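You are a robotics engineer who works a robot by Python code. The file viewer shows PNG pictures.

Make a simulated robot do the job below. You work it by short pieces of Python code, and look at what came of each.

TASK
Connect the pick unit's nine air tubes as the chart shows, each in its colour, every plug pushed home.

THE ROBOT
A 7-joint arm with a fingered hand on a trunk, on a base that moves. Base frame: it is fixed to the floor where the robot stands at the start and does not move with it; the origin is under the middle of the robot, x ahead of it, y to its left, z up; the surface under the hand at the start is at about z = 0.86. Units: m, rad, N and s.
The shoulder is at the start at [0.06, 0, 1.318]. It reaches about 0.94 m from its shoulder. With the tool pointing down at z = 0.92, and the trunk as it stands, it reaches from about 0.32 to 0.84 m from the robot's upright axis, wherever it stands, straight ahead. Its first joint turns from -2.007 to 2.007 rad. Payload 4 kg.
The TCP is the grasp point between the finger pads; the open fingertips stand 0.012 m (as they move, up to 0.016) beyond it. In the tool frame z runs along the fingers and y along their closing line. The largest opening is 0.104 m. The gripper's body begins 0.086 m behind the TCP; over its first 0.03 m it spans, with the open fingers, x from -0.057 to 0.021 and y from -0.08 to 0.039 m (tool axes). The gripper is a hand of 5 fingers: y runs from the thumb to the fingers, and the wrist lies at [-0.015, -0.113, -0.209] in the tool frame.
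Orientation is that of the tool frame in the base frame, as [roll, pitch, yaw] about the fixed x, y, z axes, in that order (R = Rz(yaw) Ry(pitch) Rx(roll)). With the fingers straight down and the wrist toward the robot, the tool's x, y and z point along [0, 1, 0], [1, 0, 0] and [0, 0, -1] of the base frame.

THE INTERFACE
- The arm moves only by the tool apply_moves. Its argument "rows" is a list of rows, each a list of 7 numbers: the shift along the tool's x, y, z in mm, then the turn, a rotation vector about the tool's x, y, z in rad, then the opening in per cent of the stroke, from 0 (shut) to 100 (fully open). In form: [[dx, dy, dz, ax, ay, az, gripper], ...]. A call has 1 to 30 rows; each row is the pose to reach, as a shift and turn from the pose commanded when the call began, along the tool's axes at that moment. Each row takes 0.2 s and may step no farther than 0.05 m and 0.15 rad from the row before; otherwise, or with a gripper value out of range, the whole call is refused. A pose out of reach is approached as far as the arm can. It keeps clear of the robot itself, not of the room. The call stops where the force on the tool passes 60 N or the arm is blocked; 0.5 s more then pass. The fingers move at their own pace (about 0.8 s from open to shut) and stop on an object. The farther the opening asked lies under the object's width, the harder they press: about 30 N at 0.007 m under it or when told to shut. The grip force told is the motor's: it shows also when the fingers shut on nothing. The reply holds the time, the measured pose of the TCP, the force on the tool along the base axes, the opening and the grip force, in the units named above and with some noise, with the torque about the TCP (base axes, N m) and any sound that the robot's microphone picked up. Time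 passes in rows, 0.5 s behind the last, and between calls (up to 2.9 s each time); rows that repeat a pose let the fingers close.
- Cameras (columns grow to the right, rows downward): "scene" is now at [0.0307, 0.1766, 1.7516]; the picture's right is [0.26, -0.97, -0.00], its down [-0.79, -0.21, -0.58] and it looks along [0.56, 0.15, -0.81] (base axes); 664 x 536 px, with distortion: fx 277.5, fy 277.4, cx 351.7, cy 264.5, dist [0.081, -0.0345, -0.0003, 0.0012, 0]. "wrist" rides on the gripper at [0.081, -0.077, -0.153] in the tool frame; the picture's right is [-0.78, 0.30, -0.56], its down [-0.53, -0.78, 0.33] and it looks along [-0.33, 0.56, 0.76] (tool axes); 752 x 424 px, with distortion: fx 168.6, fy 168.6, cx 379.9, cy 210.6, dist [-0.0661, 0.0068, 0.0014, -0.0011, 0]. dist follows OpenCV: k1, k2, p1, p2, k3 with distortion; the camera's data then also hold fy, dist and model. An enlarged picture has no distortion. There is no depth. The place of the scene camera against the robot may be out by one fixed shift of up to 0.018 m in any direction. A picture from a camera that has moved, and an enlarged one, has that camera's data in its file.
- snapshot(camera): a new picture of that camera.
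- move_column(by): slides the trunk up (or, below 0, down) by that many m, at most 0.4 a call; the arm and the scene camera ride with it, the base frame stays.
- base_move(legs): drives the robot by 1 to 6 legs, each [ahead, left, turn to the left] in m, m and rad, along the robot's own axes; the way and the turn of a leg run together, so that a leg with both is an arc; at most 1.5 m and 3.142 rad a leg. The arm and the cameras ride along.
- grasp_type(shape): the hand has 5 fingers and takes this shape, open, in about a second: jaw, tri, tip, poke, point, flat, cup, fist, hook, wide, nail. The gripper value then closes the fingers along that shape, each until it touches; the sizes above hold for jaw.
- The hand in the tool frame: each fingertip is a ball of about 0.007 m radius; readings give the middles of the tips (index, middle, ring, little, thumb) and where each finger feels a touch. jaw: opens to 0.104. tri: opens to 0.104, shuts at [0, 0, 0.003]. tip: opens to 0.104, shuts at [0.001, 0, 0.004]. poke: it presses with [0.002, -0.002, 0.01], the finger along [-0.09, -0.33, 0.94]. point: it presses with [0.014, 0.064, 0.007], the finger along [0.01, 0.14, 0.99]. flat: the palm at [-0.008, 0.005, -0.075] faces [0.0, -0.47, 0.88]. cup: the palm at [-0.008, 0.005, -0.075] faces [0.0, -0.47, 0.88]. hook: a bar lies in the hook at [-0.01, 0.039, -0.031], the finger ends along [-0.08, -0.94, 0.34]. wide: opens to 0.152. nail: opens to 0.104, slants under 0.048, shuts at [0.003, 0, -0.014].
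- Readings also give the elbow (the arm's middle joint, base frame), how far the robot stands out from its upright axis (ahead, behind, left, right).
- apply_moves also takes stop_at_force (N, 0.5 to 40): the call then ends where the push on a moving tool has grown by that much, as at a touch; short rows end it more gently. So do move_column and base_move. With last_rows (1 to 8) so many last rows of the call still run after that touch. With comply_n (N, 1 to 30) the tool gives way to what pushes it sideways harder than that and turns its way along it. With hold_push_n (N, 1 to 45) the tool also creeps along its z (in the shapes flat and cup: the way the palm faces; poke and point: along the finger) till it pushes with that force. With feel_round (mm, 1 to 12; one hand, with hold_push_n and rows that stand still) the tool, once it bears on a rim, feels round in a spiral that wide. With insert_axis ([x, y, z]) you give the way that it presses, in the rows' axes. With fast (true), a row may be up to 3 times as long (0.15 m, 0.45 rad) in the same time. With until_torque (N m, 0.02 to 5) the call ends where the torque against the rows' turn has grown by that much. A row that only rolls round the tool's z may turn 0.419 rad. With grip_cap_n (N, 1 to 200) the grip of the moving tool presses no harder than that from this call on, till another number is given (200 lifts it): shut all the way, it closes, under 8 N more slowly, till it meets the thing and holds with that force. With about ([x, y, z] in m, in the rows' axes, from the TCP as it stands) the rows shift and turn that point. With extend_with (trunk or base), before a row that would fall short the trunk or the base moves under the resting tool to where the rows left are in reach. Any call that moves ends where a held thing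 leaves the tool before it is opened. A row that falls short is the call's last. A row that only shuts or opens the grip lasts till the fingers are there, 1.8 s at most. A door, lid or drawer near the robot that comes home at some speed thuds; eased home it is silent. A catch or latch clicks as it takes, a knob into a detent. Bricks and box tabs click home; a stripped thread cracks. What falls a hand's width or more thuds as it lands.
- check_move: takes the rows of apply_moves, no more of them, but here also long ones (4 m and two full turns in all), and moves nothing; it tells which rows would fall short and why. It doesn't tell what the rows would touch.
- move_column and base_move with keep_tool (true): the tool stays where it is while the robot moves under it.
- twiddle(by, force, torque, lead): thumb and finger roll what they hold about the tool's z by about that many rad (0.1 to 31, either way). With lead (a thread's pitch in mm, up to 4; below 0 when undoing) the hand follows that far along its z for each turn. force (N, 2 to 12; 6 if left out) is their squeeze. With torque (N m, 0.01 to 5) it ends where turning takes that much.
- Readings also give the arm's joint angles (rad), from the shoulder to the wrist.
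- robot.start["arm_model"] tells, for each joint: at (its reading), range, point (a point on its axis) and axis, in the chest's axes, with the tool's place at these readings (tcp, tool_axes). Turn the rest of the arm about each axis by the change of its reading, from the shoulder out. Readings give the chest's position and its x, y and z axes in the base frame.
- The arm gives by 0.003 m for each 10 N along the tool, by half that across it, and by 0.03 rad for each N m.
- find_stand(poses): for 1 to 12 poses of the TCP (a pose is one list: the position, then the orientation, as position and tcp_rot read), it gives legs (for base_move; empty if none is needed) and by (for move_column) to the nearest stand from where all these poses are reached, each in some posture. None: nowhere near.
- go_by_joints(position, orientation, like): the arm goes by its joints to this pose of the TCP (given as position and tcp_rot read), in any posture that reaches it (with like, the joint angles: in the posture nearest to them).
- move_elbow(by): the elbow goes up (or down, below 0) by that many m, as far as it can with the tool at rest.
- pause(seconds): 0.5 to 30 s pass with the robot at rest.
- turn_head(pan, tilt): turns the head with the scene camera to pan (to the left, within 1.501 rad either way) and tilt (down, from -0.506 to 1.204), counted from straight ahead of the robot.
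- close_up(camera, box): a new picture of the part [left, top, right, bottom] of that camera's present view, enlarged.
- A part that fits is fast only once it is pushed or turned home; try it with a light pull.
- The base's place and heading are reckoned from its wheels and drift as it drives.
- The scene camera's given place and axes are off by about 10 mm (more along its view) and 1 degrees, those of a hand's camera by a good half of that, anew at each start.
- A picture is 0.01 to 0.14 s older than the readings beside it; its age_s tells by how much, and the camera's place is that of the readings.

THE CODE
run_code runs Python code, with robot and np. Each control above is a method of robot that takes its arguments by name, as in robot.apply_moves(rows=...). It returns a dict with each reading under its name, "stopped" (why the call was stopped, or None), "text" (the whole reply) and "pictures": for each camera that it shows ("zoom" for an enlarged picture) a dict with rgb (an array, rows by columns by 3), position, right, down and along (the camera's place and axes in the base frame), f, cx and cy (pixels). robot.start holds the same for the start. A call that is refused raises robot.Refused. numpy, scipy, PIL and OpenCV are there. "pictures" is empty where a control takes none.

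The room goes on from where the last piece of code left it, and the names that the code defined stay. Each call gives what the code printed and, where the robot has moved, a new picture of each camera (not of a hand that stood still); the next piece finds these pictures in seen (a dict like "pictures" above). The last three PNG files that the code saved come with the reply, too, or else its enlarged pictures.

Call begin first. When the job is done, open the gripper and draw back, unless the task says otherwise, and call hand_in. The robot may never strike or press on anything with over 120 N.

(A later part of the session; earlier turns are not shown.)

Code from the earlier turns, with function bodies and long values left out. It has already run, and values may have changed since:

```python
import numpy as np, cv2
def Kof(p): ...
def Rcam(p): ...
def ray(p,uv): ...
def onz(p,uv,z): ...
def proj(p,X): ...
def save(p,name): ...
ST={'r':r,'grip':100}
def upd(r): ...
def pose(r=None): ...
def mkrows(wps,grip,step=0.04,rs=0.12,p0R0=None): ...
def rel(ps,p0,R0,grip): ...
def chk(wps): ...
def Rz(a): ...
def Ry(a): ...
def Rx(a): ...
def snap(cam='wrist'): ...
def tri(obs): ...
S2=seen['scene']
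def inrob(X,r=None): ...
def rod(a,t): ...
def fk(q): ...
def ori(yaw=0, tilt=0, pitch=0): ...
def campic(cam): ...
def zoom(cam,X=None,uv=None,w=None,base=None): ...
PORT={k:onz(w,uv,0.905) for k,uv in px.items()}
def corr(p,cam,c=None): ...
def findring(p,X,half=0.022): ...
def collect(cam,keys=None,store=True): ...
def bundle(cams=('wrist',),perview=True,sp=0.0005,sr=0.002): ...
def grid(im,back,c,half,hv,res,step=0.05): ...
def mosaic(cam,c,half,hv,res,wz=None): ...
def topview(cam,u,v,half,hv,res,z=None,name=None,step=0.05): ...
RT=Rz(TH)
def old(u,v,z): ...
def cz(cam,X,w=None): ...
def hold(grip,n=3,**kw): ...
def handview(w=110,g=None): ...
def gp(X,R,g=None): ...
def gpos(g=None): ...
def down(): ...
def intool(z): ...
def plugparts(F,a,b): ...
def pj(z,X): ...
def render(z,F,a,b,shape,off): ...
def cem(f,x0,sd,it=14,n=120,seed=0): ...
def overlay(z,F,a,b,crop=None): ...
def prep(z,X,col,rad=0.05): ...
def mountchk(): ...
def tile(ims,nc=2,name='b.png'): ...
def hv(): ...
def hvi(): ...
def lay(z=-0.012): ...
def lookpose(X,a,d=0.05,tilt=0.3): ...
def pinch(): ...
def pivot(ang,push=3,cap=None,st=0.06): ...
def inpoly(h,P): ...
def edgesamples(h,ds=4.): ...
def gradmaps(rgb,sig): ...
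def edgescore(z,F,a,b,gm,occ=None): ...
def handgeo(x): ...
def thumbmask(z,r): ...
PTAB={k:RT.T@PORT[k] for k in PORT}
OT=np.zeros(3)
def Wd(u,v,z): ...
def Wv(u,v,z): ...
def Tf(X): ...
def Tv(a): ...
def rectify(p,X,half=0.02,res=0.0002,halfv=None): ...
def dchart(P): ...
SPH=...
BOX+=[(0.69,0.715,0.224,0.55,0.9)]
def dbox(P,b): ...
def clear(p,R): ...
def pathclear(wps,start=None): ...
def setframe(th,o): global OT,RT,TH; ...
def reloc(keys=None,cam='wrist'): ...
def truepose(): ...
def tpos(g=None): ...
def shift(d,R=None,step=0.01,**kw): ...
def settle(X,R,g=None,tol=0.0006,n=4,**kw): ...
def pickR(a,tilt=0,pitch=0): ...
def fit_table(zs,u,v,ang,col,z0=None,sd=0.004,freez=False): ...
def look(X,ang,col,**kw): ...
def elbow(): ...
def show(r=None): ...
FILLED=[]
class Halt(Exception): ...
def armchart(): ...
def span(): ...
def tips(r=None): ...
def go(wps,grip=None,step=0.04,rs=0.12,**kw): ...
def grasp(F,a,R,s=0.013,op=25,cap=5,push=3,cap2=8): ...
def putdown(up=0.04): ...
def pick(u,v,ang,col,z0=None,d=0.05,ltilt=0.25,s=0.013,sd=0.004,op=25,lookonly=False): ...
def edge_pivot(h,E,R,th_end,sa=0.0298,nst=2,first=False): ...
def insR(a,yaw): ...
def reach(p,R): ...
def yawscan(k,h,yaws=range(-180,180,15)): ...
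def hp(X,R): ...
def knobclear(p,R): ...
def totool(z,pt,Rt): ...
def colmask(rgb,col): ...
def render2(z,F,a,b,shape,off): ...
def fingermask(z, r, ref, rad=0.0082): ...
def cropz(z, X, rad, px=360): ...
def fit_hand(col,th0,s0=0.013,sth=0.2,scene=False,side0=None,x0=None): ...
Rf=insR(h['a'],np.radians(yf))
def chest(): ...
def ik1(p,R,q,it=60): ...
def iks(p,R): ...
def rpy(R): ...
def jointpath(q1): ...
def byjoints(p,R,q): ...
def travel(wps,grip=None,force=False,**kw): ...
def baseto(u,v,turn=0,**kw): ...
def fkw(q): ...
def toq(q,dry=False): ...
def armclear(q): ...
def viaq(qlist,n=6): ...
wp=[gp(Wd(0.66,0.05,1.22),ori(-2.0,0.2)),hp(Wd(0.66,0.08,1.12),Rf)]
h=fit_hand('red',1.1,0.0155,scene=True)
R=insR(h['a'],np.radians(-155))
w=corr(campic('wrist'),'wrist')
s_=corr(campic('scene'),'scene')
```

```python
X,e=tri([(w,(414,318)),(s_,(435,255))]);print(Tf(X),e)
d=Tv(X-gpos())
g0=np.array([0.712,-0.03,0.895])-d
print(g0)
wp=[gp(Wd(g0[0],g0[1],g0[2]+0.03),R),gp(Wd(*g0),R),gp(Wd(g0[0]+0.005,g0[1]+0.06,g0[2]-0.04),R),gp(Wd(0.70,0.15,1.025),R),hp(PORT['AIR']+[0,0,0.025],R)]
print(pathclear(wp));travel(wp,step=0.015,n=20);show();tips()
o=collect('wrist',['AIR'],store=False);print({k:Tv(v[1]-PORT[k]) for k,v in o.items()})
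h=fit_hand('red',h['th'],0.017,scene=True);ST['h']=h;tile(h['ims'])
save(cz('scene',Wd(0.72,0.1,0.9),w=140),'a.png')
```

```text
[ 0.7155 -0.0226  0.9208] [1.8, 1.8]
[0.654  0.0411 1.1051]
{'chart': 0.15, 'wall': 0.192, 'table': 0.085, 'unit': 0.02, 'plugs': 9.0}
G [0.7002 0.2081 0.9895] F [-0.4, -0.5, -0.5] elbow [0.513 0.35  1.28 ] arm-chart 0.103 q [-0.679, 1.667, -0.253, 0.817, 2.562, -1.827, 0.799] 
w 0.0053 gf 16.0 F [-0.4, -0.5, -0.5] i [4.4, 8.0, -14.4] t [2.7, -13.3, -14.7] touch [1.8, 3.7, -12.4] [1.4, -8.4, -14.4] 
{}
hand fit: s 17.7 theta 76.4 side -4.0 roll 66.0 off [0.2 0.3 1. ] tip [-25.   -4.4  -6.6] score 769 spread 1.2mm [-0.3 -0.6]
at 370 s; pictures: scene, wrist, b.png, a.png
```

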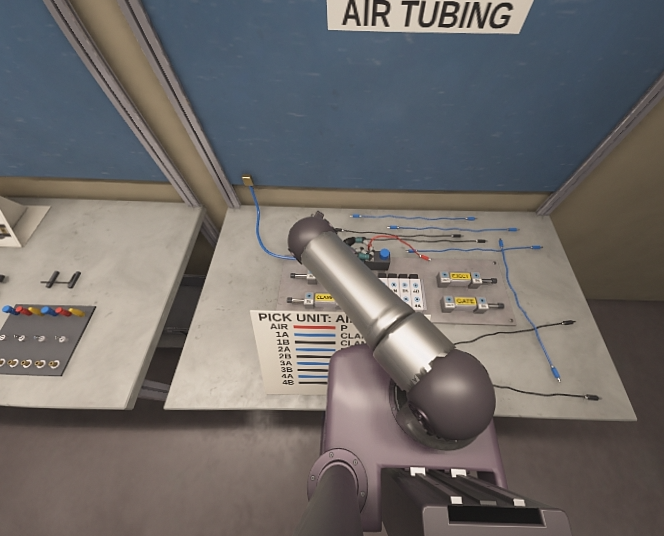

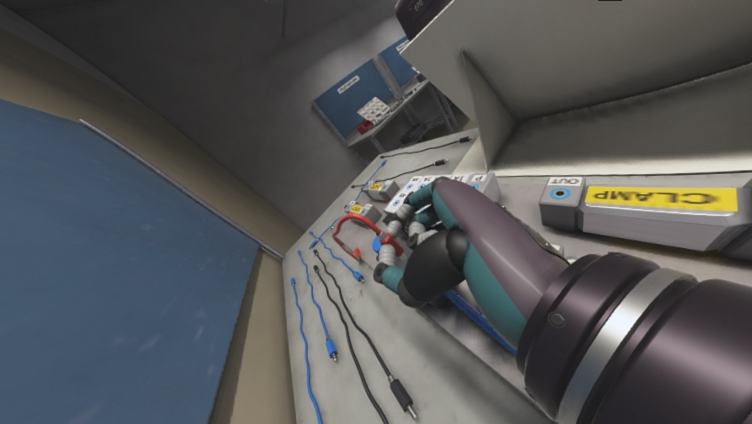

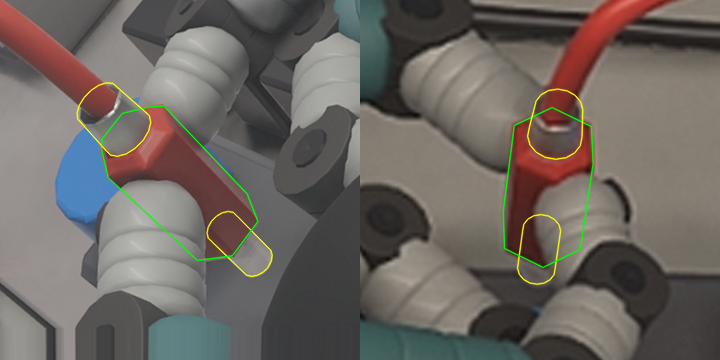

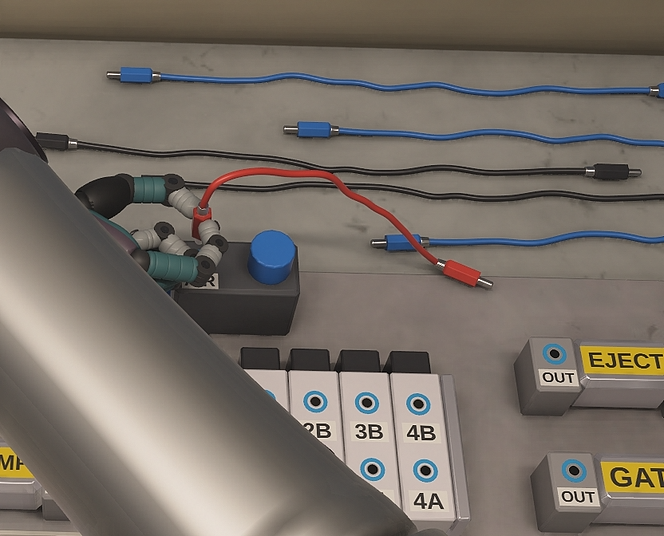

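```python
def depth(k):
    h=ST['h'];d=Tv(tpos(h['tip'])-PORT[k])*1000;print('tip-port mm',d.round(1),'F',Tv(ST['r']['force']).round(1),'T',ST['r']['wrist_torque'],ST['r'].get('sound',''));return d
R=insR(h['a'],np.radians(-155))
settle(PORT['AIR']+[0,0,0.008],R,g=h['tip'],tol=0.001,n=2);settle(PORT['AIR']+[0,0,0.003],R,g=h['tip'],tol=0.0005,stop_at_force=3);depth('AIR')
r=shift([0,0,-0.016],step=0.001,stop_at_force=3);depth('AIR');tips();print(r['text'][-400:])
tile([hvi(),cropz(cz('scene',PORT['AIR']),PORT['AIR']+[0,0,0.01],0.04)['rgb']])
```

```text
tip-port mm [ 0.7 -0.5  3.5] F [-0.3 -0.4  0.5] T [-0.01, -0.01, 0.0] 
tip-port mm [-0.4 -0.2  1.3] F [-0.3  0.2 -0.2] T [-0.03, 0.02, 0.0] 
w 0.0053 gf 16.4 F [-0.3, 0.0, -0.2] i [4.4, 8.0, -14.4] t [2.7, -13.3, -14.7] touch [2.4, 4.7, -11.8] [3.4, -7.5, -13.4] 
.096]
robot x, y, heading: [0.0899, 0.2008, 0.531]
stands out: [0.601, 0.276, 0.355, 0.276]
chest position: [0.0917, 0.207, 1.3138]
chest axes: [[0.8607, 0.5091, -0.0017], [-0.5091, 0.8607, -0.0018], [0.0005, 0.0024, 1.0]]
head pan, tilt: [0.0, 1.052]
stopped in row 4: the force on the tool changed by as much as was asked; the commanded pose now lies on the row's line, as far along as the tool got
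at 375 s; pictures: scene, wrist, b.png
```

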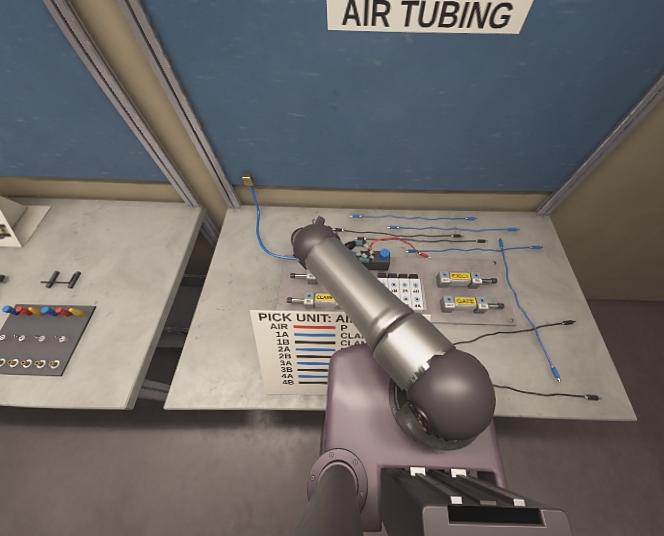

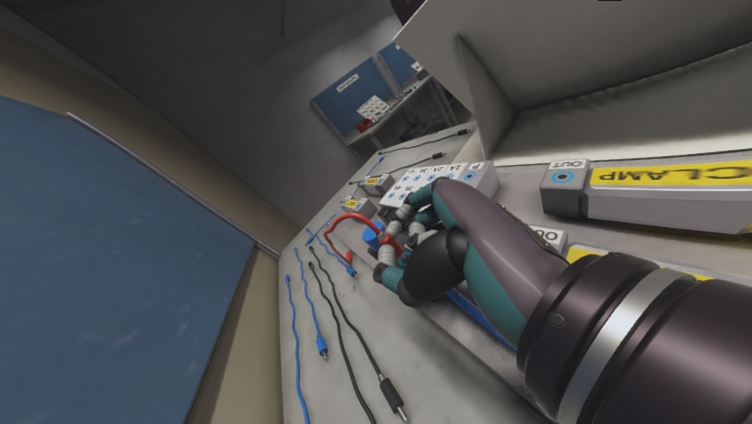

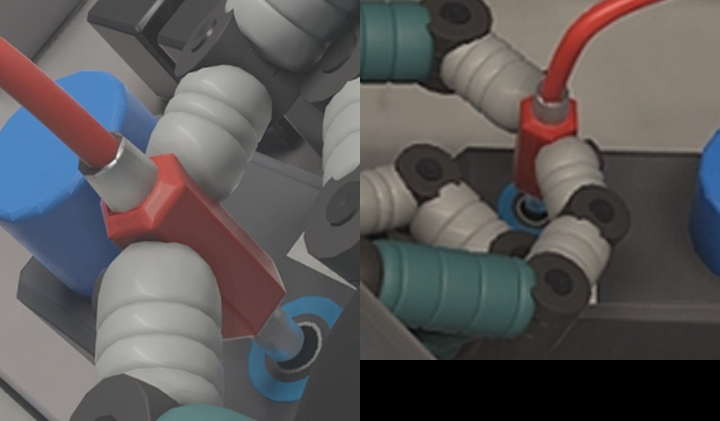

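```python
r=shift([0,0,-0.014],step=0.001,stop_at_force=5);depth('AIR');tips();print(r['stopped'],[k for k in r if k not in robot.start])
tile([hvi(),cropz(cz('scene',PORT['AIR']),PORT['AIR']+[0,0,0.01],0.04)['rgb']])
```

```text
tip-port mm [-0.6 -0.7  1.3] F [-1.   0.3  2.2] T [0.01, 0.06, -0.01] 
w 0.0053 gf 16.4 F [-1.0, -0.3, 2.2] i [4.4, 8.0, -14.4] t [2.7, -13.3, -14.7] touch [2.5, 4.3, -12.0] [2.5, -7.9, -14.1] ('OTHERS', [None, [-0.0323, 0.0027, -0.0423], None])
stopped in row 4: the force on the tool changed by as much as was asked; the commanded pose now lies on the row's line, as far along as the tool got ['touch', "joints allow a turn about the tool's z of", 'stopped in row 4']
at 377 s; pictures: scene, wrist, b.png
```

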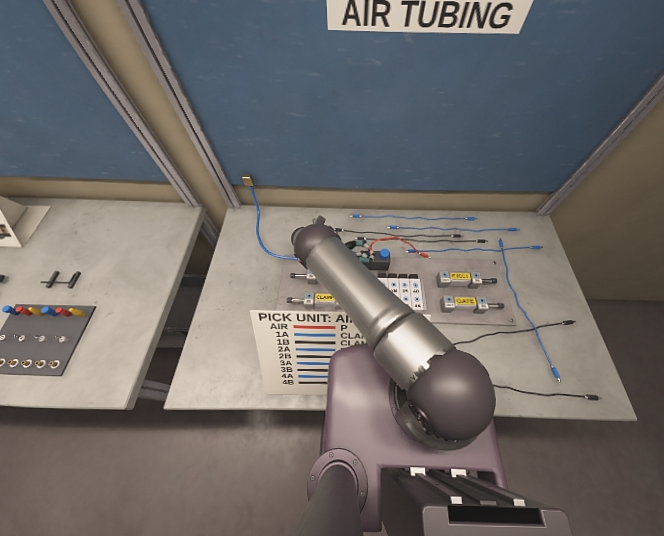

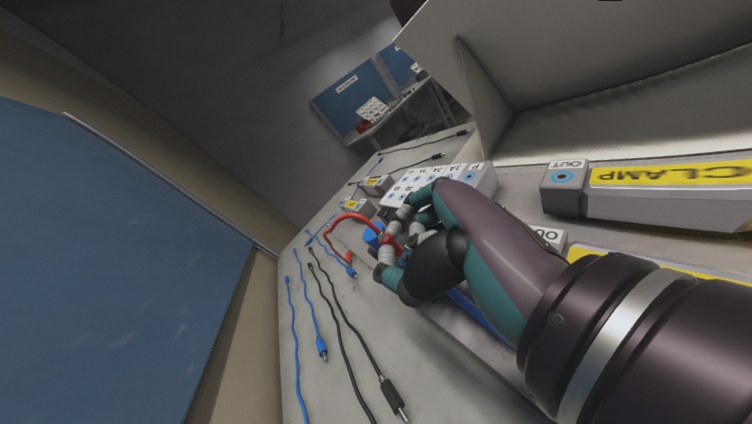

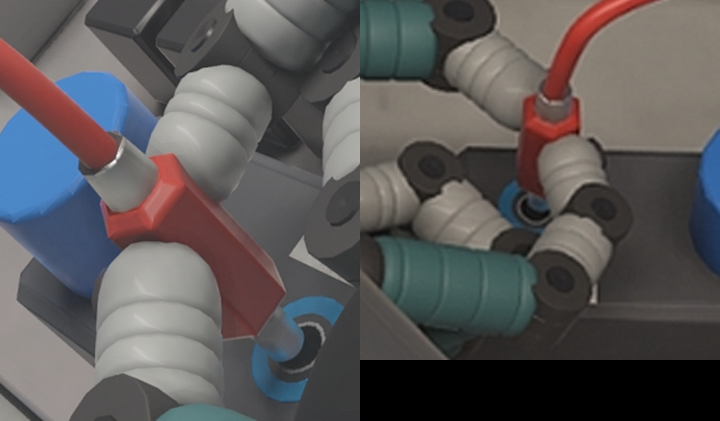

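```python
pt,Rt=truepose()
print(Tf(pt+Rt@np.array([-0.0323,0.0027,-0.0423])),[Tf(pt+Rt@np.array(t)) for t in ST['r']['fingertips']],PTAB['AIR'])
for i in range(9,18): print(i,Tf(pt+Rt@SPH[i,:3]))
z=cz('scene',PORT['AIR']);z=cropz(z,PORT['AIR']+Wv(-0.01,0.03,0),0.07,600)
im=z['rgb'].copy()
for s_ in SPH[:19]:
    X=pt+Rt@s_[:3];c=pj(z,X[None])[0];cv2.circle(im,(int(c[0]),int(c[1])),int(s_[3]*z['f']/np.linalg.norm(X-z['position'])),(255,255,0),1)
c=pj(z,(pt+Rt@np.array([-0.0323,0.0027,-0.0423]))[None])[0];cv2.circle(im,(int(c[0]),int(c[1])),4,(255,0,0),-1)
tile([z['rgb'],im])
```

```text
[0.6811 0.2364 0.9386] [array([0.6931, 0.2025, 0.9679]), array([0.6828, 0.2488, 0.9653]), array([0.6807, 0.2582, 0.9511]), array([0.6775, 0.2657, 0.9408]), array([0.7121, 0.2119, 0.9648])] [0.7032 0.2069 0.9353]
9 [0.6602 0.2103 0.959 ]
10 [0.6747 0.2169 0.9579]
11 [0.6883 0.2231 0.9568]
12 [0.656  0.2216 0.9434]
13 [0.6707 0.228  0.9432]
14 [0.6835 0.2337 0.9431]
15 [0.6529 0.2354 0.929 ]
16 [0.6801 0.2441 0.9323]
17 [0.6435 0.2719 0.9367]
at 377 s; pictures: b.png
```

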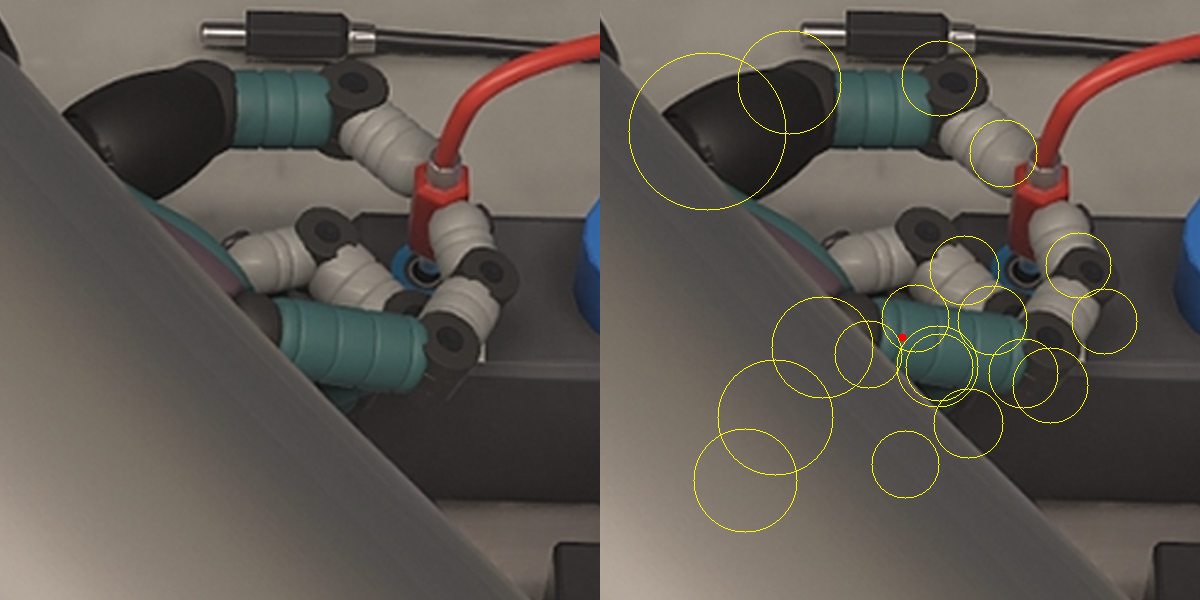

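```python
SPH[9:17]=[[-0.011,0.03,-0.032,0.008],[-0.011,0.014,-0.035,0.008],[-0.011,-0.002,-0.038,0.008],[-0.029,0.028,-0.038,0.008],[-0.028,0.013,-0.041,0.008],[-0.027,-0.002,-0.044,0.008],[-0.046,0.025,-0.048,0.008],[-0.04,-0.002,-0.052,0.008]]
BOX[2]=(0.669,0.72,0.134,0.226,0.9353)
def whatif(p,R,du,dv,dz,seed=None):
    r0=ST['r'];r1=dict(r0);r1['chest position']=(np.array(r0['chest position'])+Wv(du,dv,dz)).tolist();ST['r']=r1
    try: q,e=ik1(p,R,r0['joint angles'] if seed is None else seed);return q.round(2),round(e,3),armclear(q)
    finally: ST['r']=r0
for y in (-170,-180,-190):
    R=insR(h['a'],np.radians(y));p=PORT['AIR']-R@h['F'];print(y,clear(p,R))
    for du,dv,dz in ((0.03,0.15,0),(0.03,0.22,0),(0.05,0.22,0.06)): print('   ',du,dv,dz,whatif(p,R,du,dv,dz))
```

```text
-170 {'chart': 0.252, 'wall': 0.135, 'table': 0.047, 'unit': -0.002, 'plugs': 9.0}
    0.03 0.15 0 (array([-0.28,  1.69, -0.03,  0.92,  2.34, -1.78,  0.97]), np.float64(0.0), (array([0.606, 0.377, 1.273]), np.float64(0.118)))
    0.03 0.22 0 (array([-0.15,  1.66, -0.04,  0.99,  2.23, -1.7 ,  0.96]), np.float64(0.0), (array([0.616, 0.404, 1.282]), np.float64(0.123)))
    0.05 0.22 0.06 (array([-0.16,  1.82, -0.05,  0.86,  2.26, -1.68,  0.99]), np.float64(0.0), (array([0.626, 0.406, 1.287]), np.float64(0.155)))
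-180 {'chart': 0.255, 'wall': 0.099, 'table': 0.047, 'unit': 0.002, 'plugs': 9.0}
    0.03 0.15 0 (array([-0.24,  1.75, -0.04,  0.73,  2.45, -1.92,  0.93]), np.float64(0.0), (array([0.606, 0.361, 1.25 ]), np.float64(0.105)))
    0.03 0.22 0 (array([-0.11,  1.73, -0.04,  0.8 ,  2.34, -1.83,  0.91]), np.float64(0.0), (array([0.615, 0.39 , 1.259]), np.float64(0.111)))
    0.05 0.22 0.06 (array([-0.12,  1.89, -0.06,  0.66,  2.38, -1.82,  0.92]), np.float64(0.0), (array([0.621, 0.391, 1.264]), np.float64(0.141)))
-190 {'chart': 0.259, 'wall': 0.067, 'table': 0.047, 'unit': 0.004, 'plugs': 9.0}
    0.03 0.15 0 (array([-0.22,  1.84, -0.18,  0.51,  2.67, -2.01,  0.87]), np.float64(0.024), (array([0.6  , 0.355, 1.219]), np.float64(0.087)))
    0.03 0.22 0 (array([-0.07,  1.81, -0.06,  0.58,  2.45, -1.98,  0.86]), np.float64(0.0), (array([0.61 , 0.375, 1.23 ]), np.float64(0.094)))
    0.05 0.22 0.06 (array([-0.08,  2.  , -0.11,  0.39,  2.5 , -1.99,  0.86]), np.float64(0.0), (array([0.609, 0.376, 1.229]), np.float64(0.116)))
at 377 s; pictures: none, as the robot has not moved
```

```python
print('left leg foot',Tf(onz(corr(S2,'scene'),(270,322),0.0)))
r=shift([0,0,0.035]);
r=upd(robot.move_column(by=0.04,keep_tool=True));print(r['stopped'])
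baseto(0.20,0.32,keep_tool=True);show();tips()
R=insR(h['a'],np.radians(-182))
travel([hp(PORT['AIR']+[0,0,0.03],R)]);show()
o=reloc();print(list(o))
o=collect('scene',store=False);print({k:(Tv(v[1]-PORT[k])*1000).round(1)[:2] for k,v in o.items()})
h=fit_hand('red',h['th'],0.017,scene=True);ST['h']=h;tile(h['ims'])
```

```text
left leg foot [0.2943 0.7317 0.    ]
None
base [0.2028 0.3199 0.    ] 0.0009263314432257364 None
G [0.7008 0.2052 1.0009] F [0.4, -0.9, -0.1] elbow [0.576 0.48  1.334] arm-chart 0.161 q [-0.469, 1.607, -0.346, 1.22, 2.416, -1.396, 0.904] 
w 0.0052 gf 15.5 F [0.4, -0.9, -0.1] i [4.4, 8.0, -14.4] t [2.7, -13.3, -14.7] touch [1.6, 3.3, -12.2] [3.3, -8.0, -14.4] 
G [0.7029 0.2088 0.994 ] F [-0.6, -0.3, -0.6] elbow [0.6   0.402 1.288] arm-chart 0.139 q [-0.234, 1.73, -0.23, 0.752, 2.583, -1.859, 0.834] 
reloc 7 TH 0.5401 shift mm [-0.3  2.9  0. ] max res mm 0.4
['CI', 'CO', 'LI', 'A3', 'A4', 'EO', 'EI']
{'CI': array([-0.5, -0.8]), 'LI': array([-0.5, -1.1]), 'A2': array([-0.9, -0.7]), 'A3': array([-1. , -0.7]), 'A4': array([-1. , -0.7]), 'B2': array([-0.9, -0.7]), 'B3': array([-1. , -0.6]), 'B4': array([-1. , -0.6]), 'EO': array([-1.2, -0.6]), 'GO': array([-1.1, -0.7]), 'GI': array([-1.1, -1. ]), 'EI': array([-1.2, -0.8])}
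hand fit: s 17.9 theta 77.0 side -3.5 roll 6.5 off [0.3 0.2 1.2] tip [-25.2  -4.3  -6.7] score 762 spread 1.4mm [-0.4 -0.5]
at 385 s; pictures: scene, wrist, b.png
```

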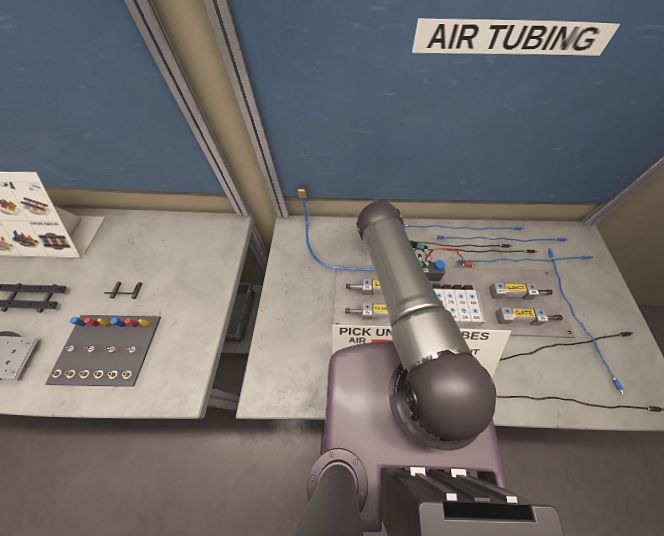

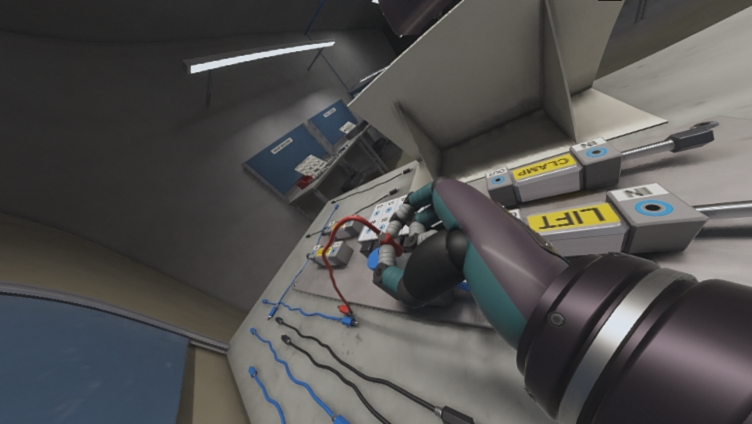

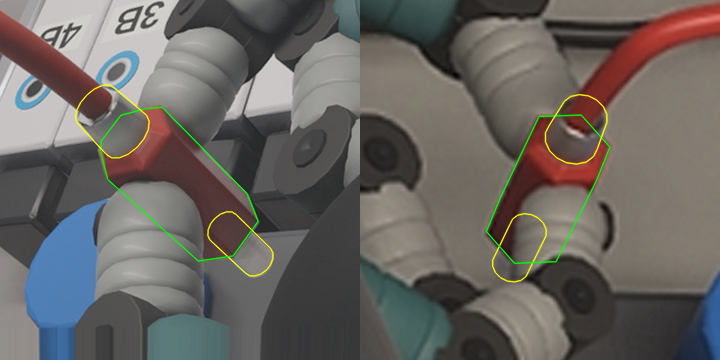

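```python
def ringov(z,k,im=None):
    im=z['rgb'].copy() if im is None else im;A=np.linspace(0,2*np.pi,40)
    for rr in (0.0089,0.0036):
        P=PORT[k]+rr*np.stack([np.cos(A),np.sin(A),0*A],1);cv2.polylines(im,[(pj(z,P)*16).astype(np.int32)],True,(255,0,255),1,cv2.LINE_AA,4)
    return im
def portviews(k,rad=0.03,ov=True):
    X=PORT[k]+[0,0,0.01];out=[]
    for cam in ('wrist','scene'):
        z=cropz(cz(cam,X),X,rad);m=z['rgb'].mean();z['rgb']=(255*(z['rgb']/255.)**min(1,np.log(0.42)/np.log(m/255))).astype(np.uint8);out.append(ringov(z,k) if ov else z['rgb'])
    return out
R=insR(h['a'],np.radians(-182))
settle(PORT['AIR']+[0,0,0.010],R,g=h['tip'],tol=0.001,n=2);settle(PORT['AIR']+[0,0,0.003],R,g=h['tip'],tol=0.0005,stop_at_force=3);depth('AIR')
ims=portviews('AIR')
r=shift([0,0,-0.016],step=0.001,stop_at_force=5);depth('AIR');tips();print(r['stopped'])
tile(ims+portviews('AIR'),4)
```

```text
tip-port mm [-0.7 -1.2  1.2] F [ 0.6  0.2 -0.6] T [0.04, -0.01, -0.03] 
tip-port mm [ 0.2 -1.9 -4.6] F [ 0.1 -0.6 -2.5] T [-0.06, -0.01, -0.01] 
w 0.005 gf 16.4 F [0.4, -0.5, -2.5] i [3.9, 7.7, -12.9] t [2.3, -13.1, -14.5] touch [2.1, 3.2, -11.3] [2.1, -7.7, -14.2] 
stopped in row 10: the force on the tool changed by as much as was asked; the commanded pose now lies on the row's line, as far along as the tool got
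at 392 s; pictures: scene, wrist, b.png
```

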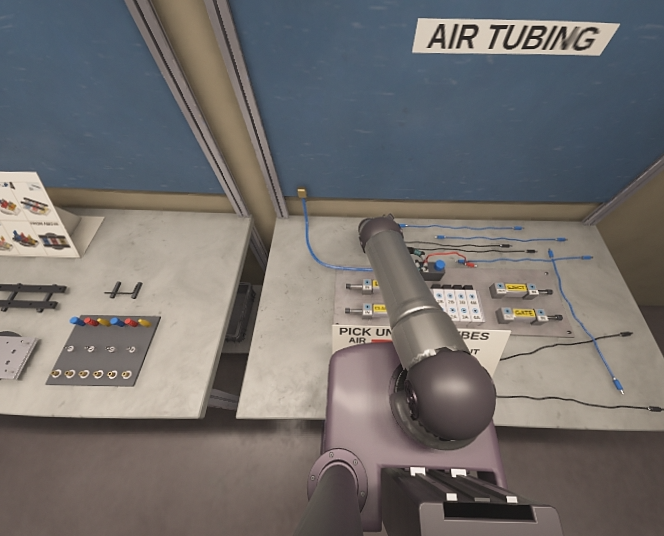

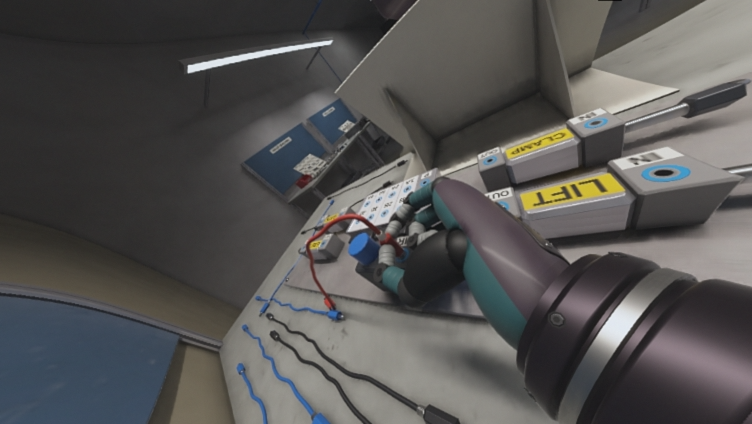

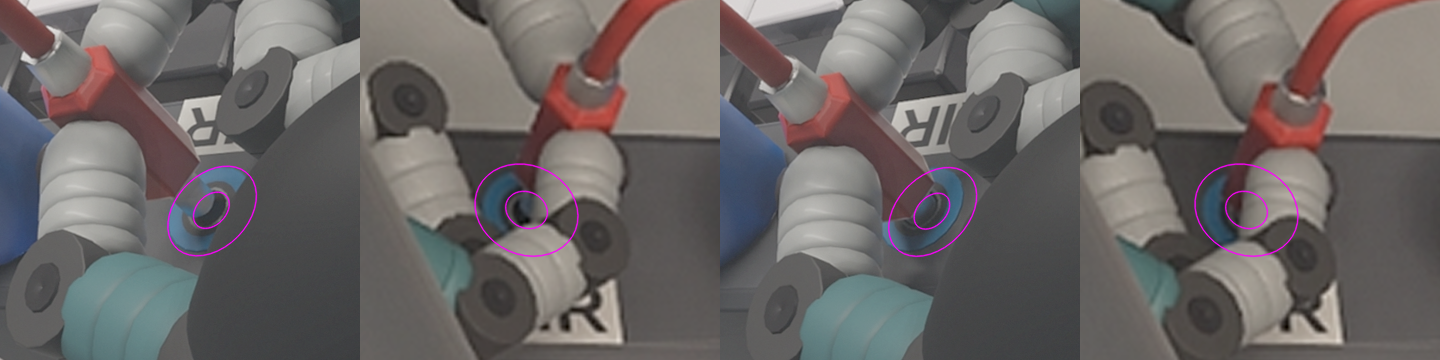

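```python
def extra(r): return [l for l in r['text'].split('\n') if any(w in l.lower() for w in ('sound','click','thud','felt','feel','sank','hear'))]
r=shift(Wv(0,0.0012,-0.010),step=0.001,stop_at_force=12);depth('AIR');tips();print(r['stopped'],extra(r))
ims=portviews('AIR',ov=False)
tile(ims,4)
```

```text
tip-port mm [ 0.9  0.3 -9.4] F [-1.   0.   1.5] T [0.0, 0.02, 0.01] 
w 0.0051 gf 16.4 F [-0.9, -0.5, 1.5] i [3.9, 7.7, -12.9] t [2.5, -12.9, -15.2] touch [3.1, 4.6, -11.9] [3.1, -7.9, -13.9] 
stopped in row 11: the force on the tool changed by as much as was asked; the commanded pose now lies on the row's line, as far along as the tool got []
at 395 s; pictures: scene, wrist, b.png
```

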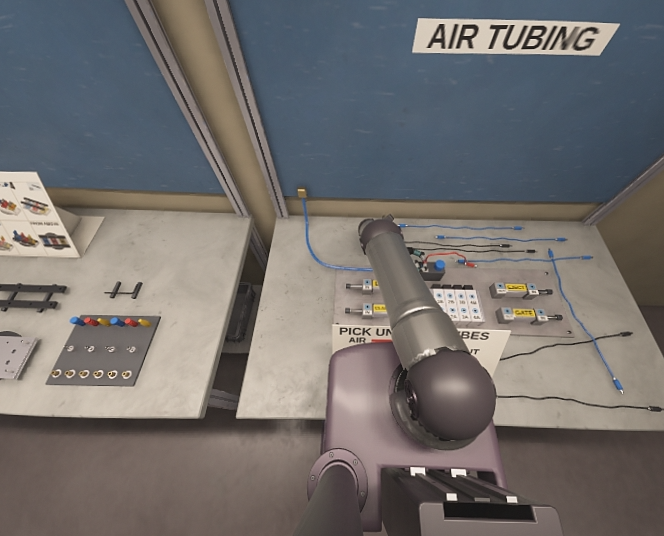

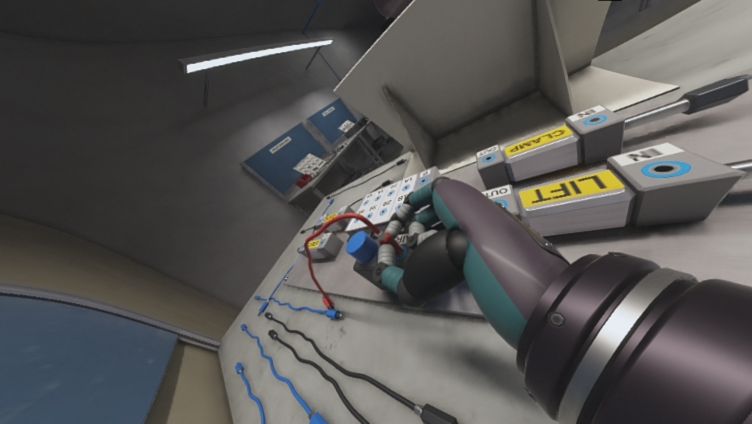

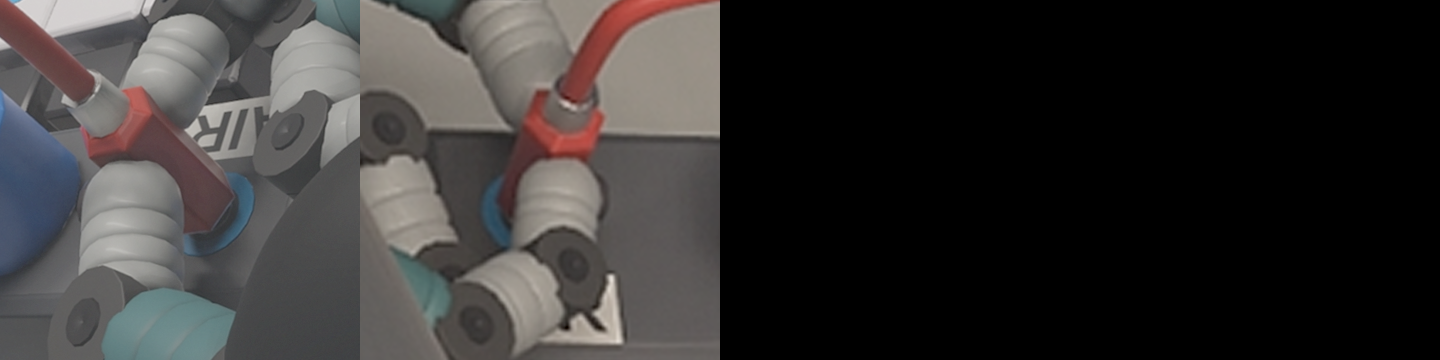

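```python
r=hold(0,6,hold_push_n=18,insert_axis=down());depth('AIR');tips();print(r['stopped'],extra(r))
ims=portviews('AIR',ov=False)
h2=fit_hand('red',h['th'],0.016,scene=True);pt,Rt=truepose();print('front face above port',(Tv(pt+Rt@h2['F']-PORT['AIR'])*1000).round(1))
tile(ims+h2['ims'],4)
```

```text
tip-port mm [  1.   -0.  -13.9] F [-3.3 -0.4 10.3] T [0.08, 0.09, 0.0] 
w 0.0052 gf 16.2 F [-2.6, -2.0, 10.3] i [3.9, 7.7, -12.9] t [5.2, -12.7, -14.9] touch [1.7, 4.2, -12.0] [5.3, -7.8, -13.5] ('OTHERS', [[-0.0159, 0.0245, -0.0247], None, None])
None ['heard: snap']
hand fit: s 16.2 theta 75.4 side -3.1 roll 8.9 off [0.2 0.8 1.1] tip [-22.4  -3.2  -5.7] score 680 spread 1.1mm [ 0.4 -0.2]
front face above port [ 0.2 -1.2  0.7]
at 397 s; pictures: scene, wrist, b.png
```

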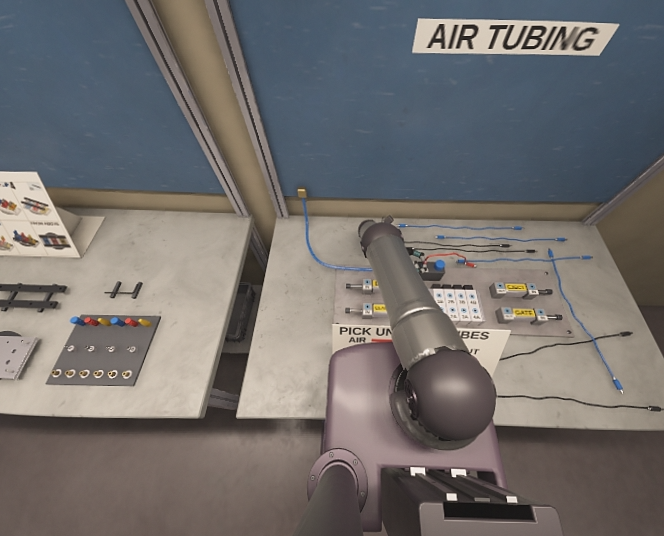

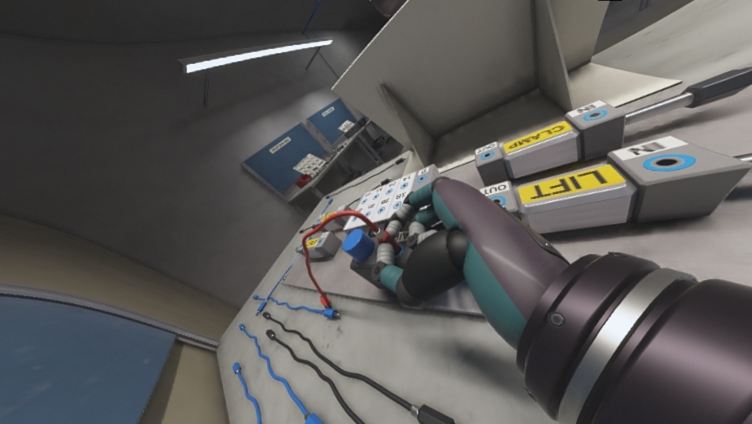

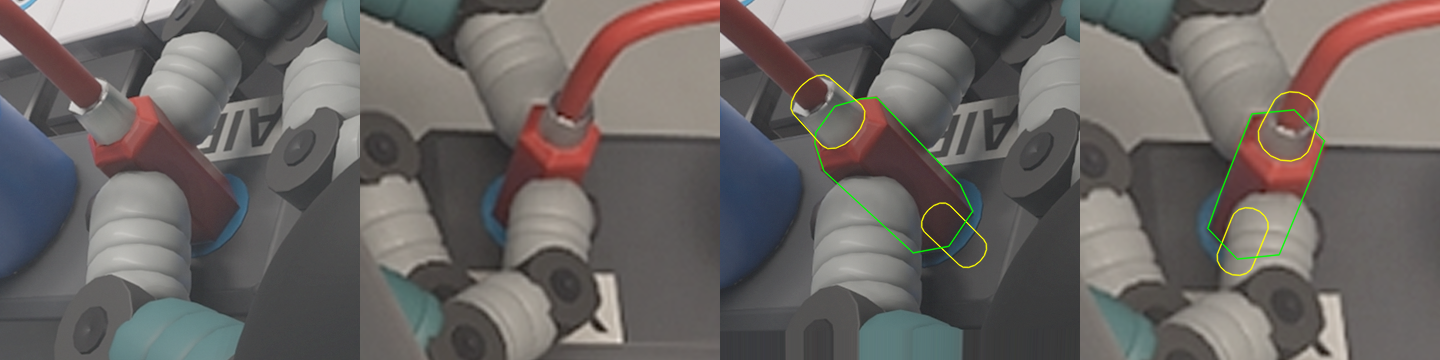

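```python
ST['h']=h2
r=shift([0,0,0.0018],step=0.001);depth('AIR')
r=shift([0,0,0.004],step=0.001,stop_at_force=4);depth('AIR');print(r['stopped'])
r=hold(24,3);tips();FILLED.append('AIR')
p,R=pose();back=-R[:,2];back[2]=0;back/=np.linalg.norm(back)
r=shift(back*0.02+[0,0,0.012],step=0.006,stop_at_force=4);print(r['stopped'])
r=shift(back*0.015+[0,0,0.06],step=0.02,stop_at_force=4);print(r['stopped']);show()
tile(portviews('AIR'),2,'a.png')
_=topview('scene',0.7,0.1,0.13,0.2,0.0005,z=0.872,name='b.png')
```

```text
tip-port mm [ -0.2  -1.6 -11.1] F [-2.1 -0.2  5.1] T [0.07, 0.01, 0.05] 
tip-port mm [-0.5 -2.6 -9.9] F [-0.2  0.  -2.8] T [-0.05, -0.01, 0.01] 
None
w 0.0253 gf 0.0 F [0.0, 0.4, -0.2] i [2.2, 19.9, -13.8] t [2.2, -21.4, -15.1] touch None None 
None
None
G [0.7004 0.2414 1.0255] F [0.5, 0.1, -0.4] elbow [0.601 0.417 1.315] arm-chart 0.151 q [-0.286, 1.637, -0.187, 0.84, 2.583, -1.902, 0.881]
at 405 s; pictures: scene, wrist, a.png, b.png
```

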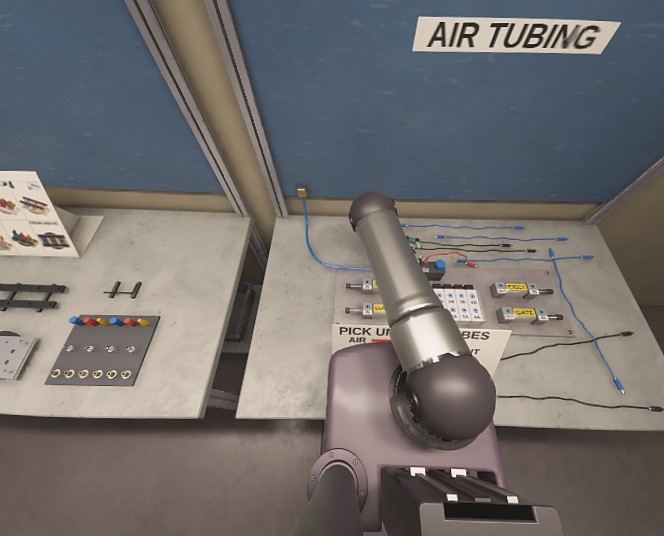

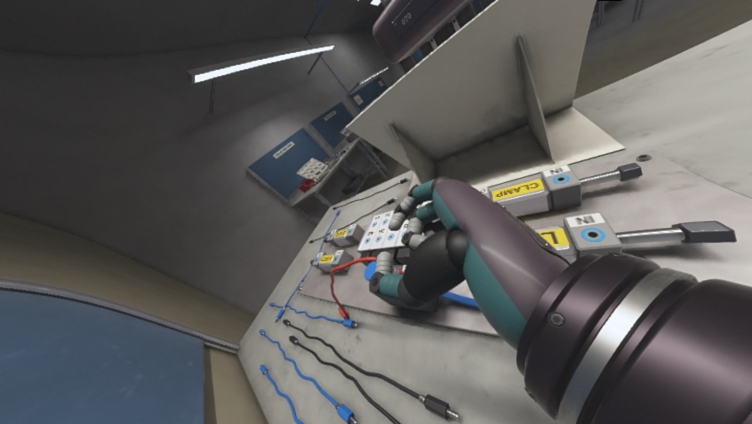

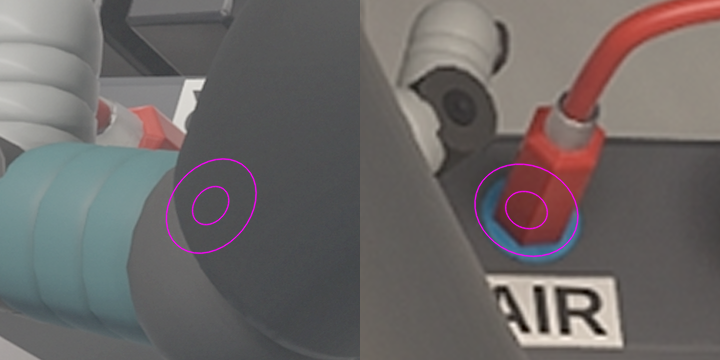

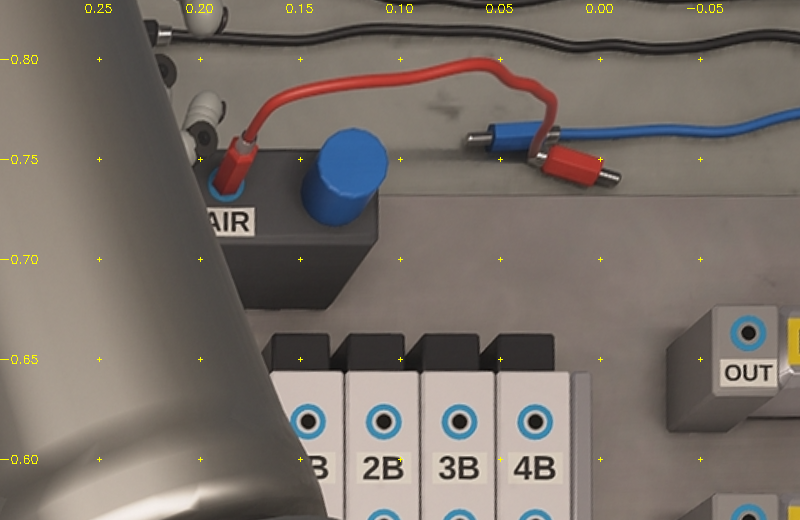

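```python
travel([gp(Wd(0.68,0.27,1.12),pose()[1]),gp(Wd(0.66,0.27,1.25),ori(-2.0,0.2))],n=12);show()
baseto(0.18,0.0);r=upd(robot.move_column(by=-0.04))
tg=gp(Wd(0.62,-0.03,1.22),ori(0.2,0.1))
sol=iks(*tg)
for q in sol: print(q.round(2),jointpath(q))
q=[q for q in sol if q[4]<0 and q[5]<0][0]
try: byjoints(*tg,q)
except Exception as e: print(e)
```

```text
G [0.6602 0.2688 1.2503] F [-0.7, 0.0, 1.6] elbow [0.397 0.325 1.665] arm-chart 0.222 q [-0.038, 0.386, 0.187, 1.895, 2.419, -1.26, -0.483] 
base [ 0.1789 -0.0005  0.    ] -0.003064690429653849 None
[ 1.5   0.32  1.33  2.23  0.16  0.28 -0.58] {'chart': 0.203, 'wall': 0.181, 'table': 0.347, 'unit': 0.29, 'plugs': 0.323}
[ 0.68  0.11  0.39  2.23  0.9   0.42 -1.23] {'chart': 0.203, 'wall': 0.201, 'table': 0.347, 'unit': 0.29, 'plugs': 0.323}
[ 0.33  0.1   0.03  2.23  0.97  0.45 -1.28] {'chart': 0.203, 'wall': 0.202, 'table': 0.347, 'unit': 0.29, 'plugs': 0.323}
[-0.09  0.11 -0.41  2.23  1.04  0.49 -1.33] {'chart': 0.203, 'wall': 0.202, 'table': 0.347, 'unit': 0.29, 'plugs': 0.323}
[-0.98  0.61 -1.55  2.22  1.5   1.01 -1.57] {'chart': 0.203, 'wall': 0.206, 'table': 0.307, 'unit': 0.255, 'plugs': 0.317}
[ 0.09  0.1  -0.23  2.23 -2.13 -0.47  1.83] {'chart': 0.203, 'wall': 0.14, 'table': 0.347, 'unit': 0.29, 'plugs': 0.323}
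[ 1.56  0.43  1.44  2.22  2.86 -0.29  2.96] {'chart': 0.163, 'wall': 0.222, 'table': 0.278, 'unit': 0.224, 'plugs': 0.29}
G [ 0.6203 -0.0312  1.2201] F [-0.8, -0.6, -0.1] elbow [ 0.269 -0.004  1.649] arm-chart 0.219 q [0.072, 0.087, -0.248, 2.224, -2.157, -0.483, 1.85]
at 420 s; pictures: scene, wrist
```

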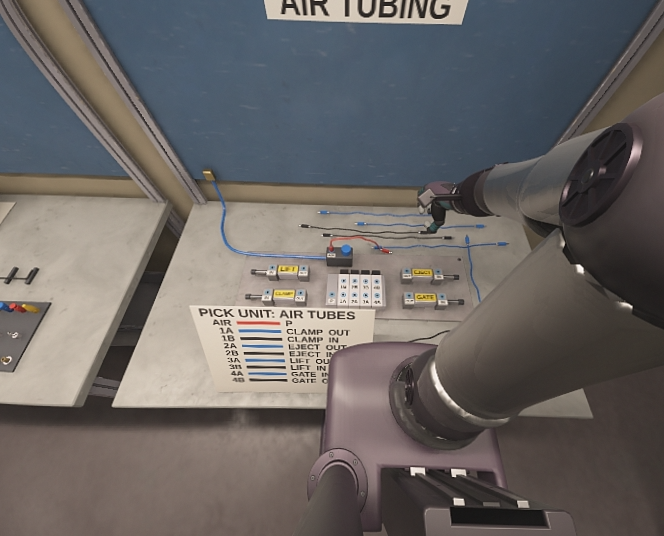

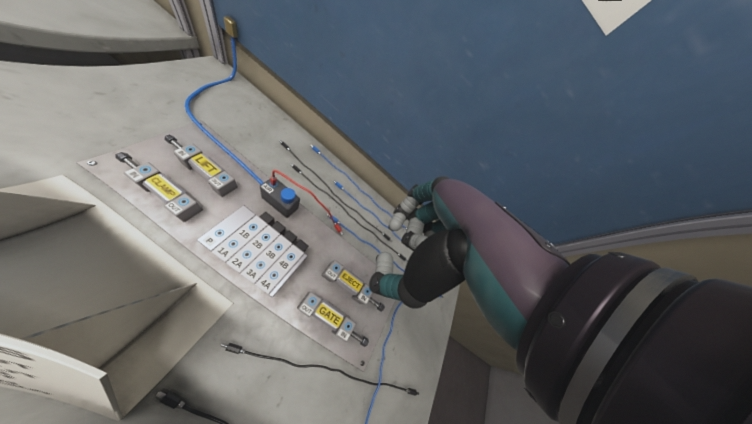

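```python
travel([gp(Wd(0.68,-0.06,1.0),ori(0.3,0.35))],grip=45);upd(robot.pause(seconds=0.5));o=reloc();o=reloc()
o=collect('scene',store=False);print({k:(Tv(v[1]-PORT[k])*1000).round(1)[:2] for k,v in o.items()})
X=Wd(0.745,0.013,0.87)
zs=[cropz(cz(c,X),X,0.05,500) for c in ('wrist','scene')]
F,a,b=fit_table(zs,0.743,0.015,-105,'red',z0=0.87,freez=True)
tile([overlay(z,F,a,b) for z in zs])
```

```text
reloc 16 TH 0.5401 shift mm [-1.8 -0.4  0. ] max res mm 0.6
reloc 16 TH 0.5401 shift mm [-0. -0.  0.] max res mm 0.6
{'CI': array([ 0.2, -0.6]), 'CO': array([ 0.4, -0.5]), 'LI': array([ 0.1, -0.7]), 'LO': array([ 0.3, -0.5]), 'P': array([ 0.3, -0.5]), 'A1': array([ 0.4, -0.6]), 'A2': array([ 0.4, -0.6]), 'A3': array([ 0.4, -0.7]), 'A4': array([ 0.7, -1. ]), 'B1': array([ 0.4, -0.7]), 'B2': array([ 0.5, -0.7]), 'B3': array([ 0.6, -0.8]), 'B4': array([ 0.6, -0.8]), 'EO': array([ 0.7, -0.8]), 'GO': array([ 0.9, -1.2]), 'EI': array([ 0.9, -0.7])}
fit mid [0.7517 0.0122 0.8678] ang -99.6 el -13.3 score 0.83 382
at 424 s; pictures: scene, wrist, b.png
```

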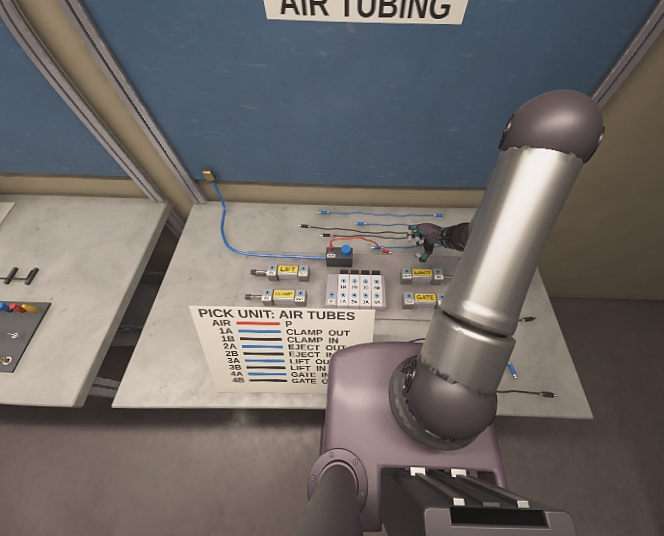

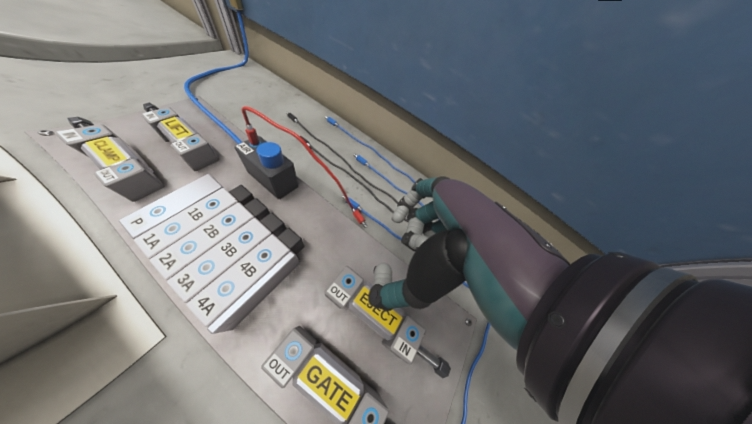

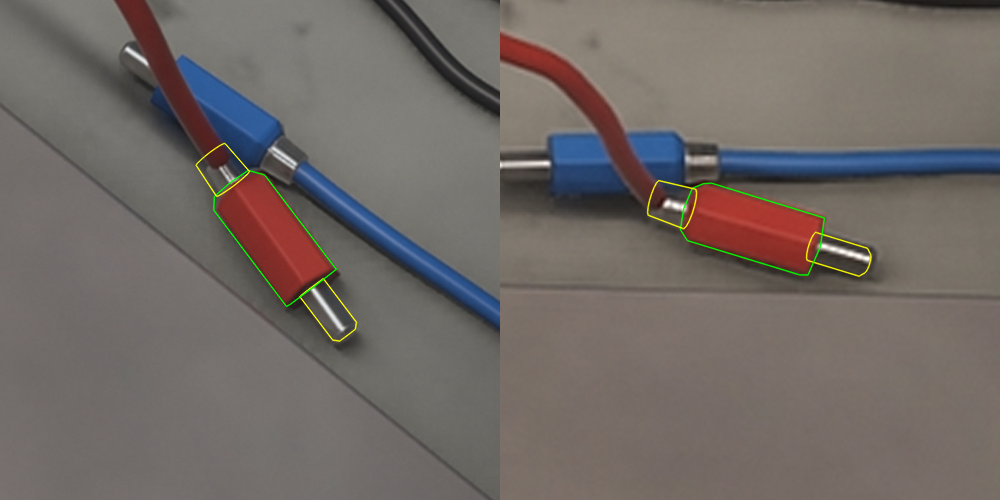

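```python
ah=a*[1,1,0];ah/=np.linalg.norm(ah);R=pickR(ah)
s=0.0195
travel([gp(F-s*a+[0,0,0.035],R)],grip=22);print(clear(*gp(F-s*a+[0,0,0.004],R)))
try: grasp(F,a,R,s=s,op=22,push=2)
finally: tile([hvi()])
```

```text
{'chart': 0.16, 'wall': 0.159, 'table': 0.007, 'unit': -0.0, 'plugs': 0.071}
w 0.0018 gf 4.6 F [1.5, 0.1, 3.3] i [4.1, 5.5, -14.7] t [2.6, -11.9, -15.1] touch [3.9, 0.2, -7.1] [-0.8, -7.1, -8.9] 
G-C [ 0.  -0.9  9.4]
STOPPED stopped in row 3: the held thing left the tool; the commanded pose is now the measured one
w 0.0 gf 4.7 F [-0.1, 0.3, 0.8] i [3.8, 2.5, -14.0] t [2.7, -9.0, -16.8] touch None None 
Traceback (most recent call last):
  File "code75", line 5, in <module>
    try: grasp(F,a,R,s=s,op=22,push=2)
         ~~~~~^^^^^^^^^^^^^^^^^^^^^^^^
Halt: no hold
at 435 s; pictures: scene, wrist, b.png
```

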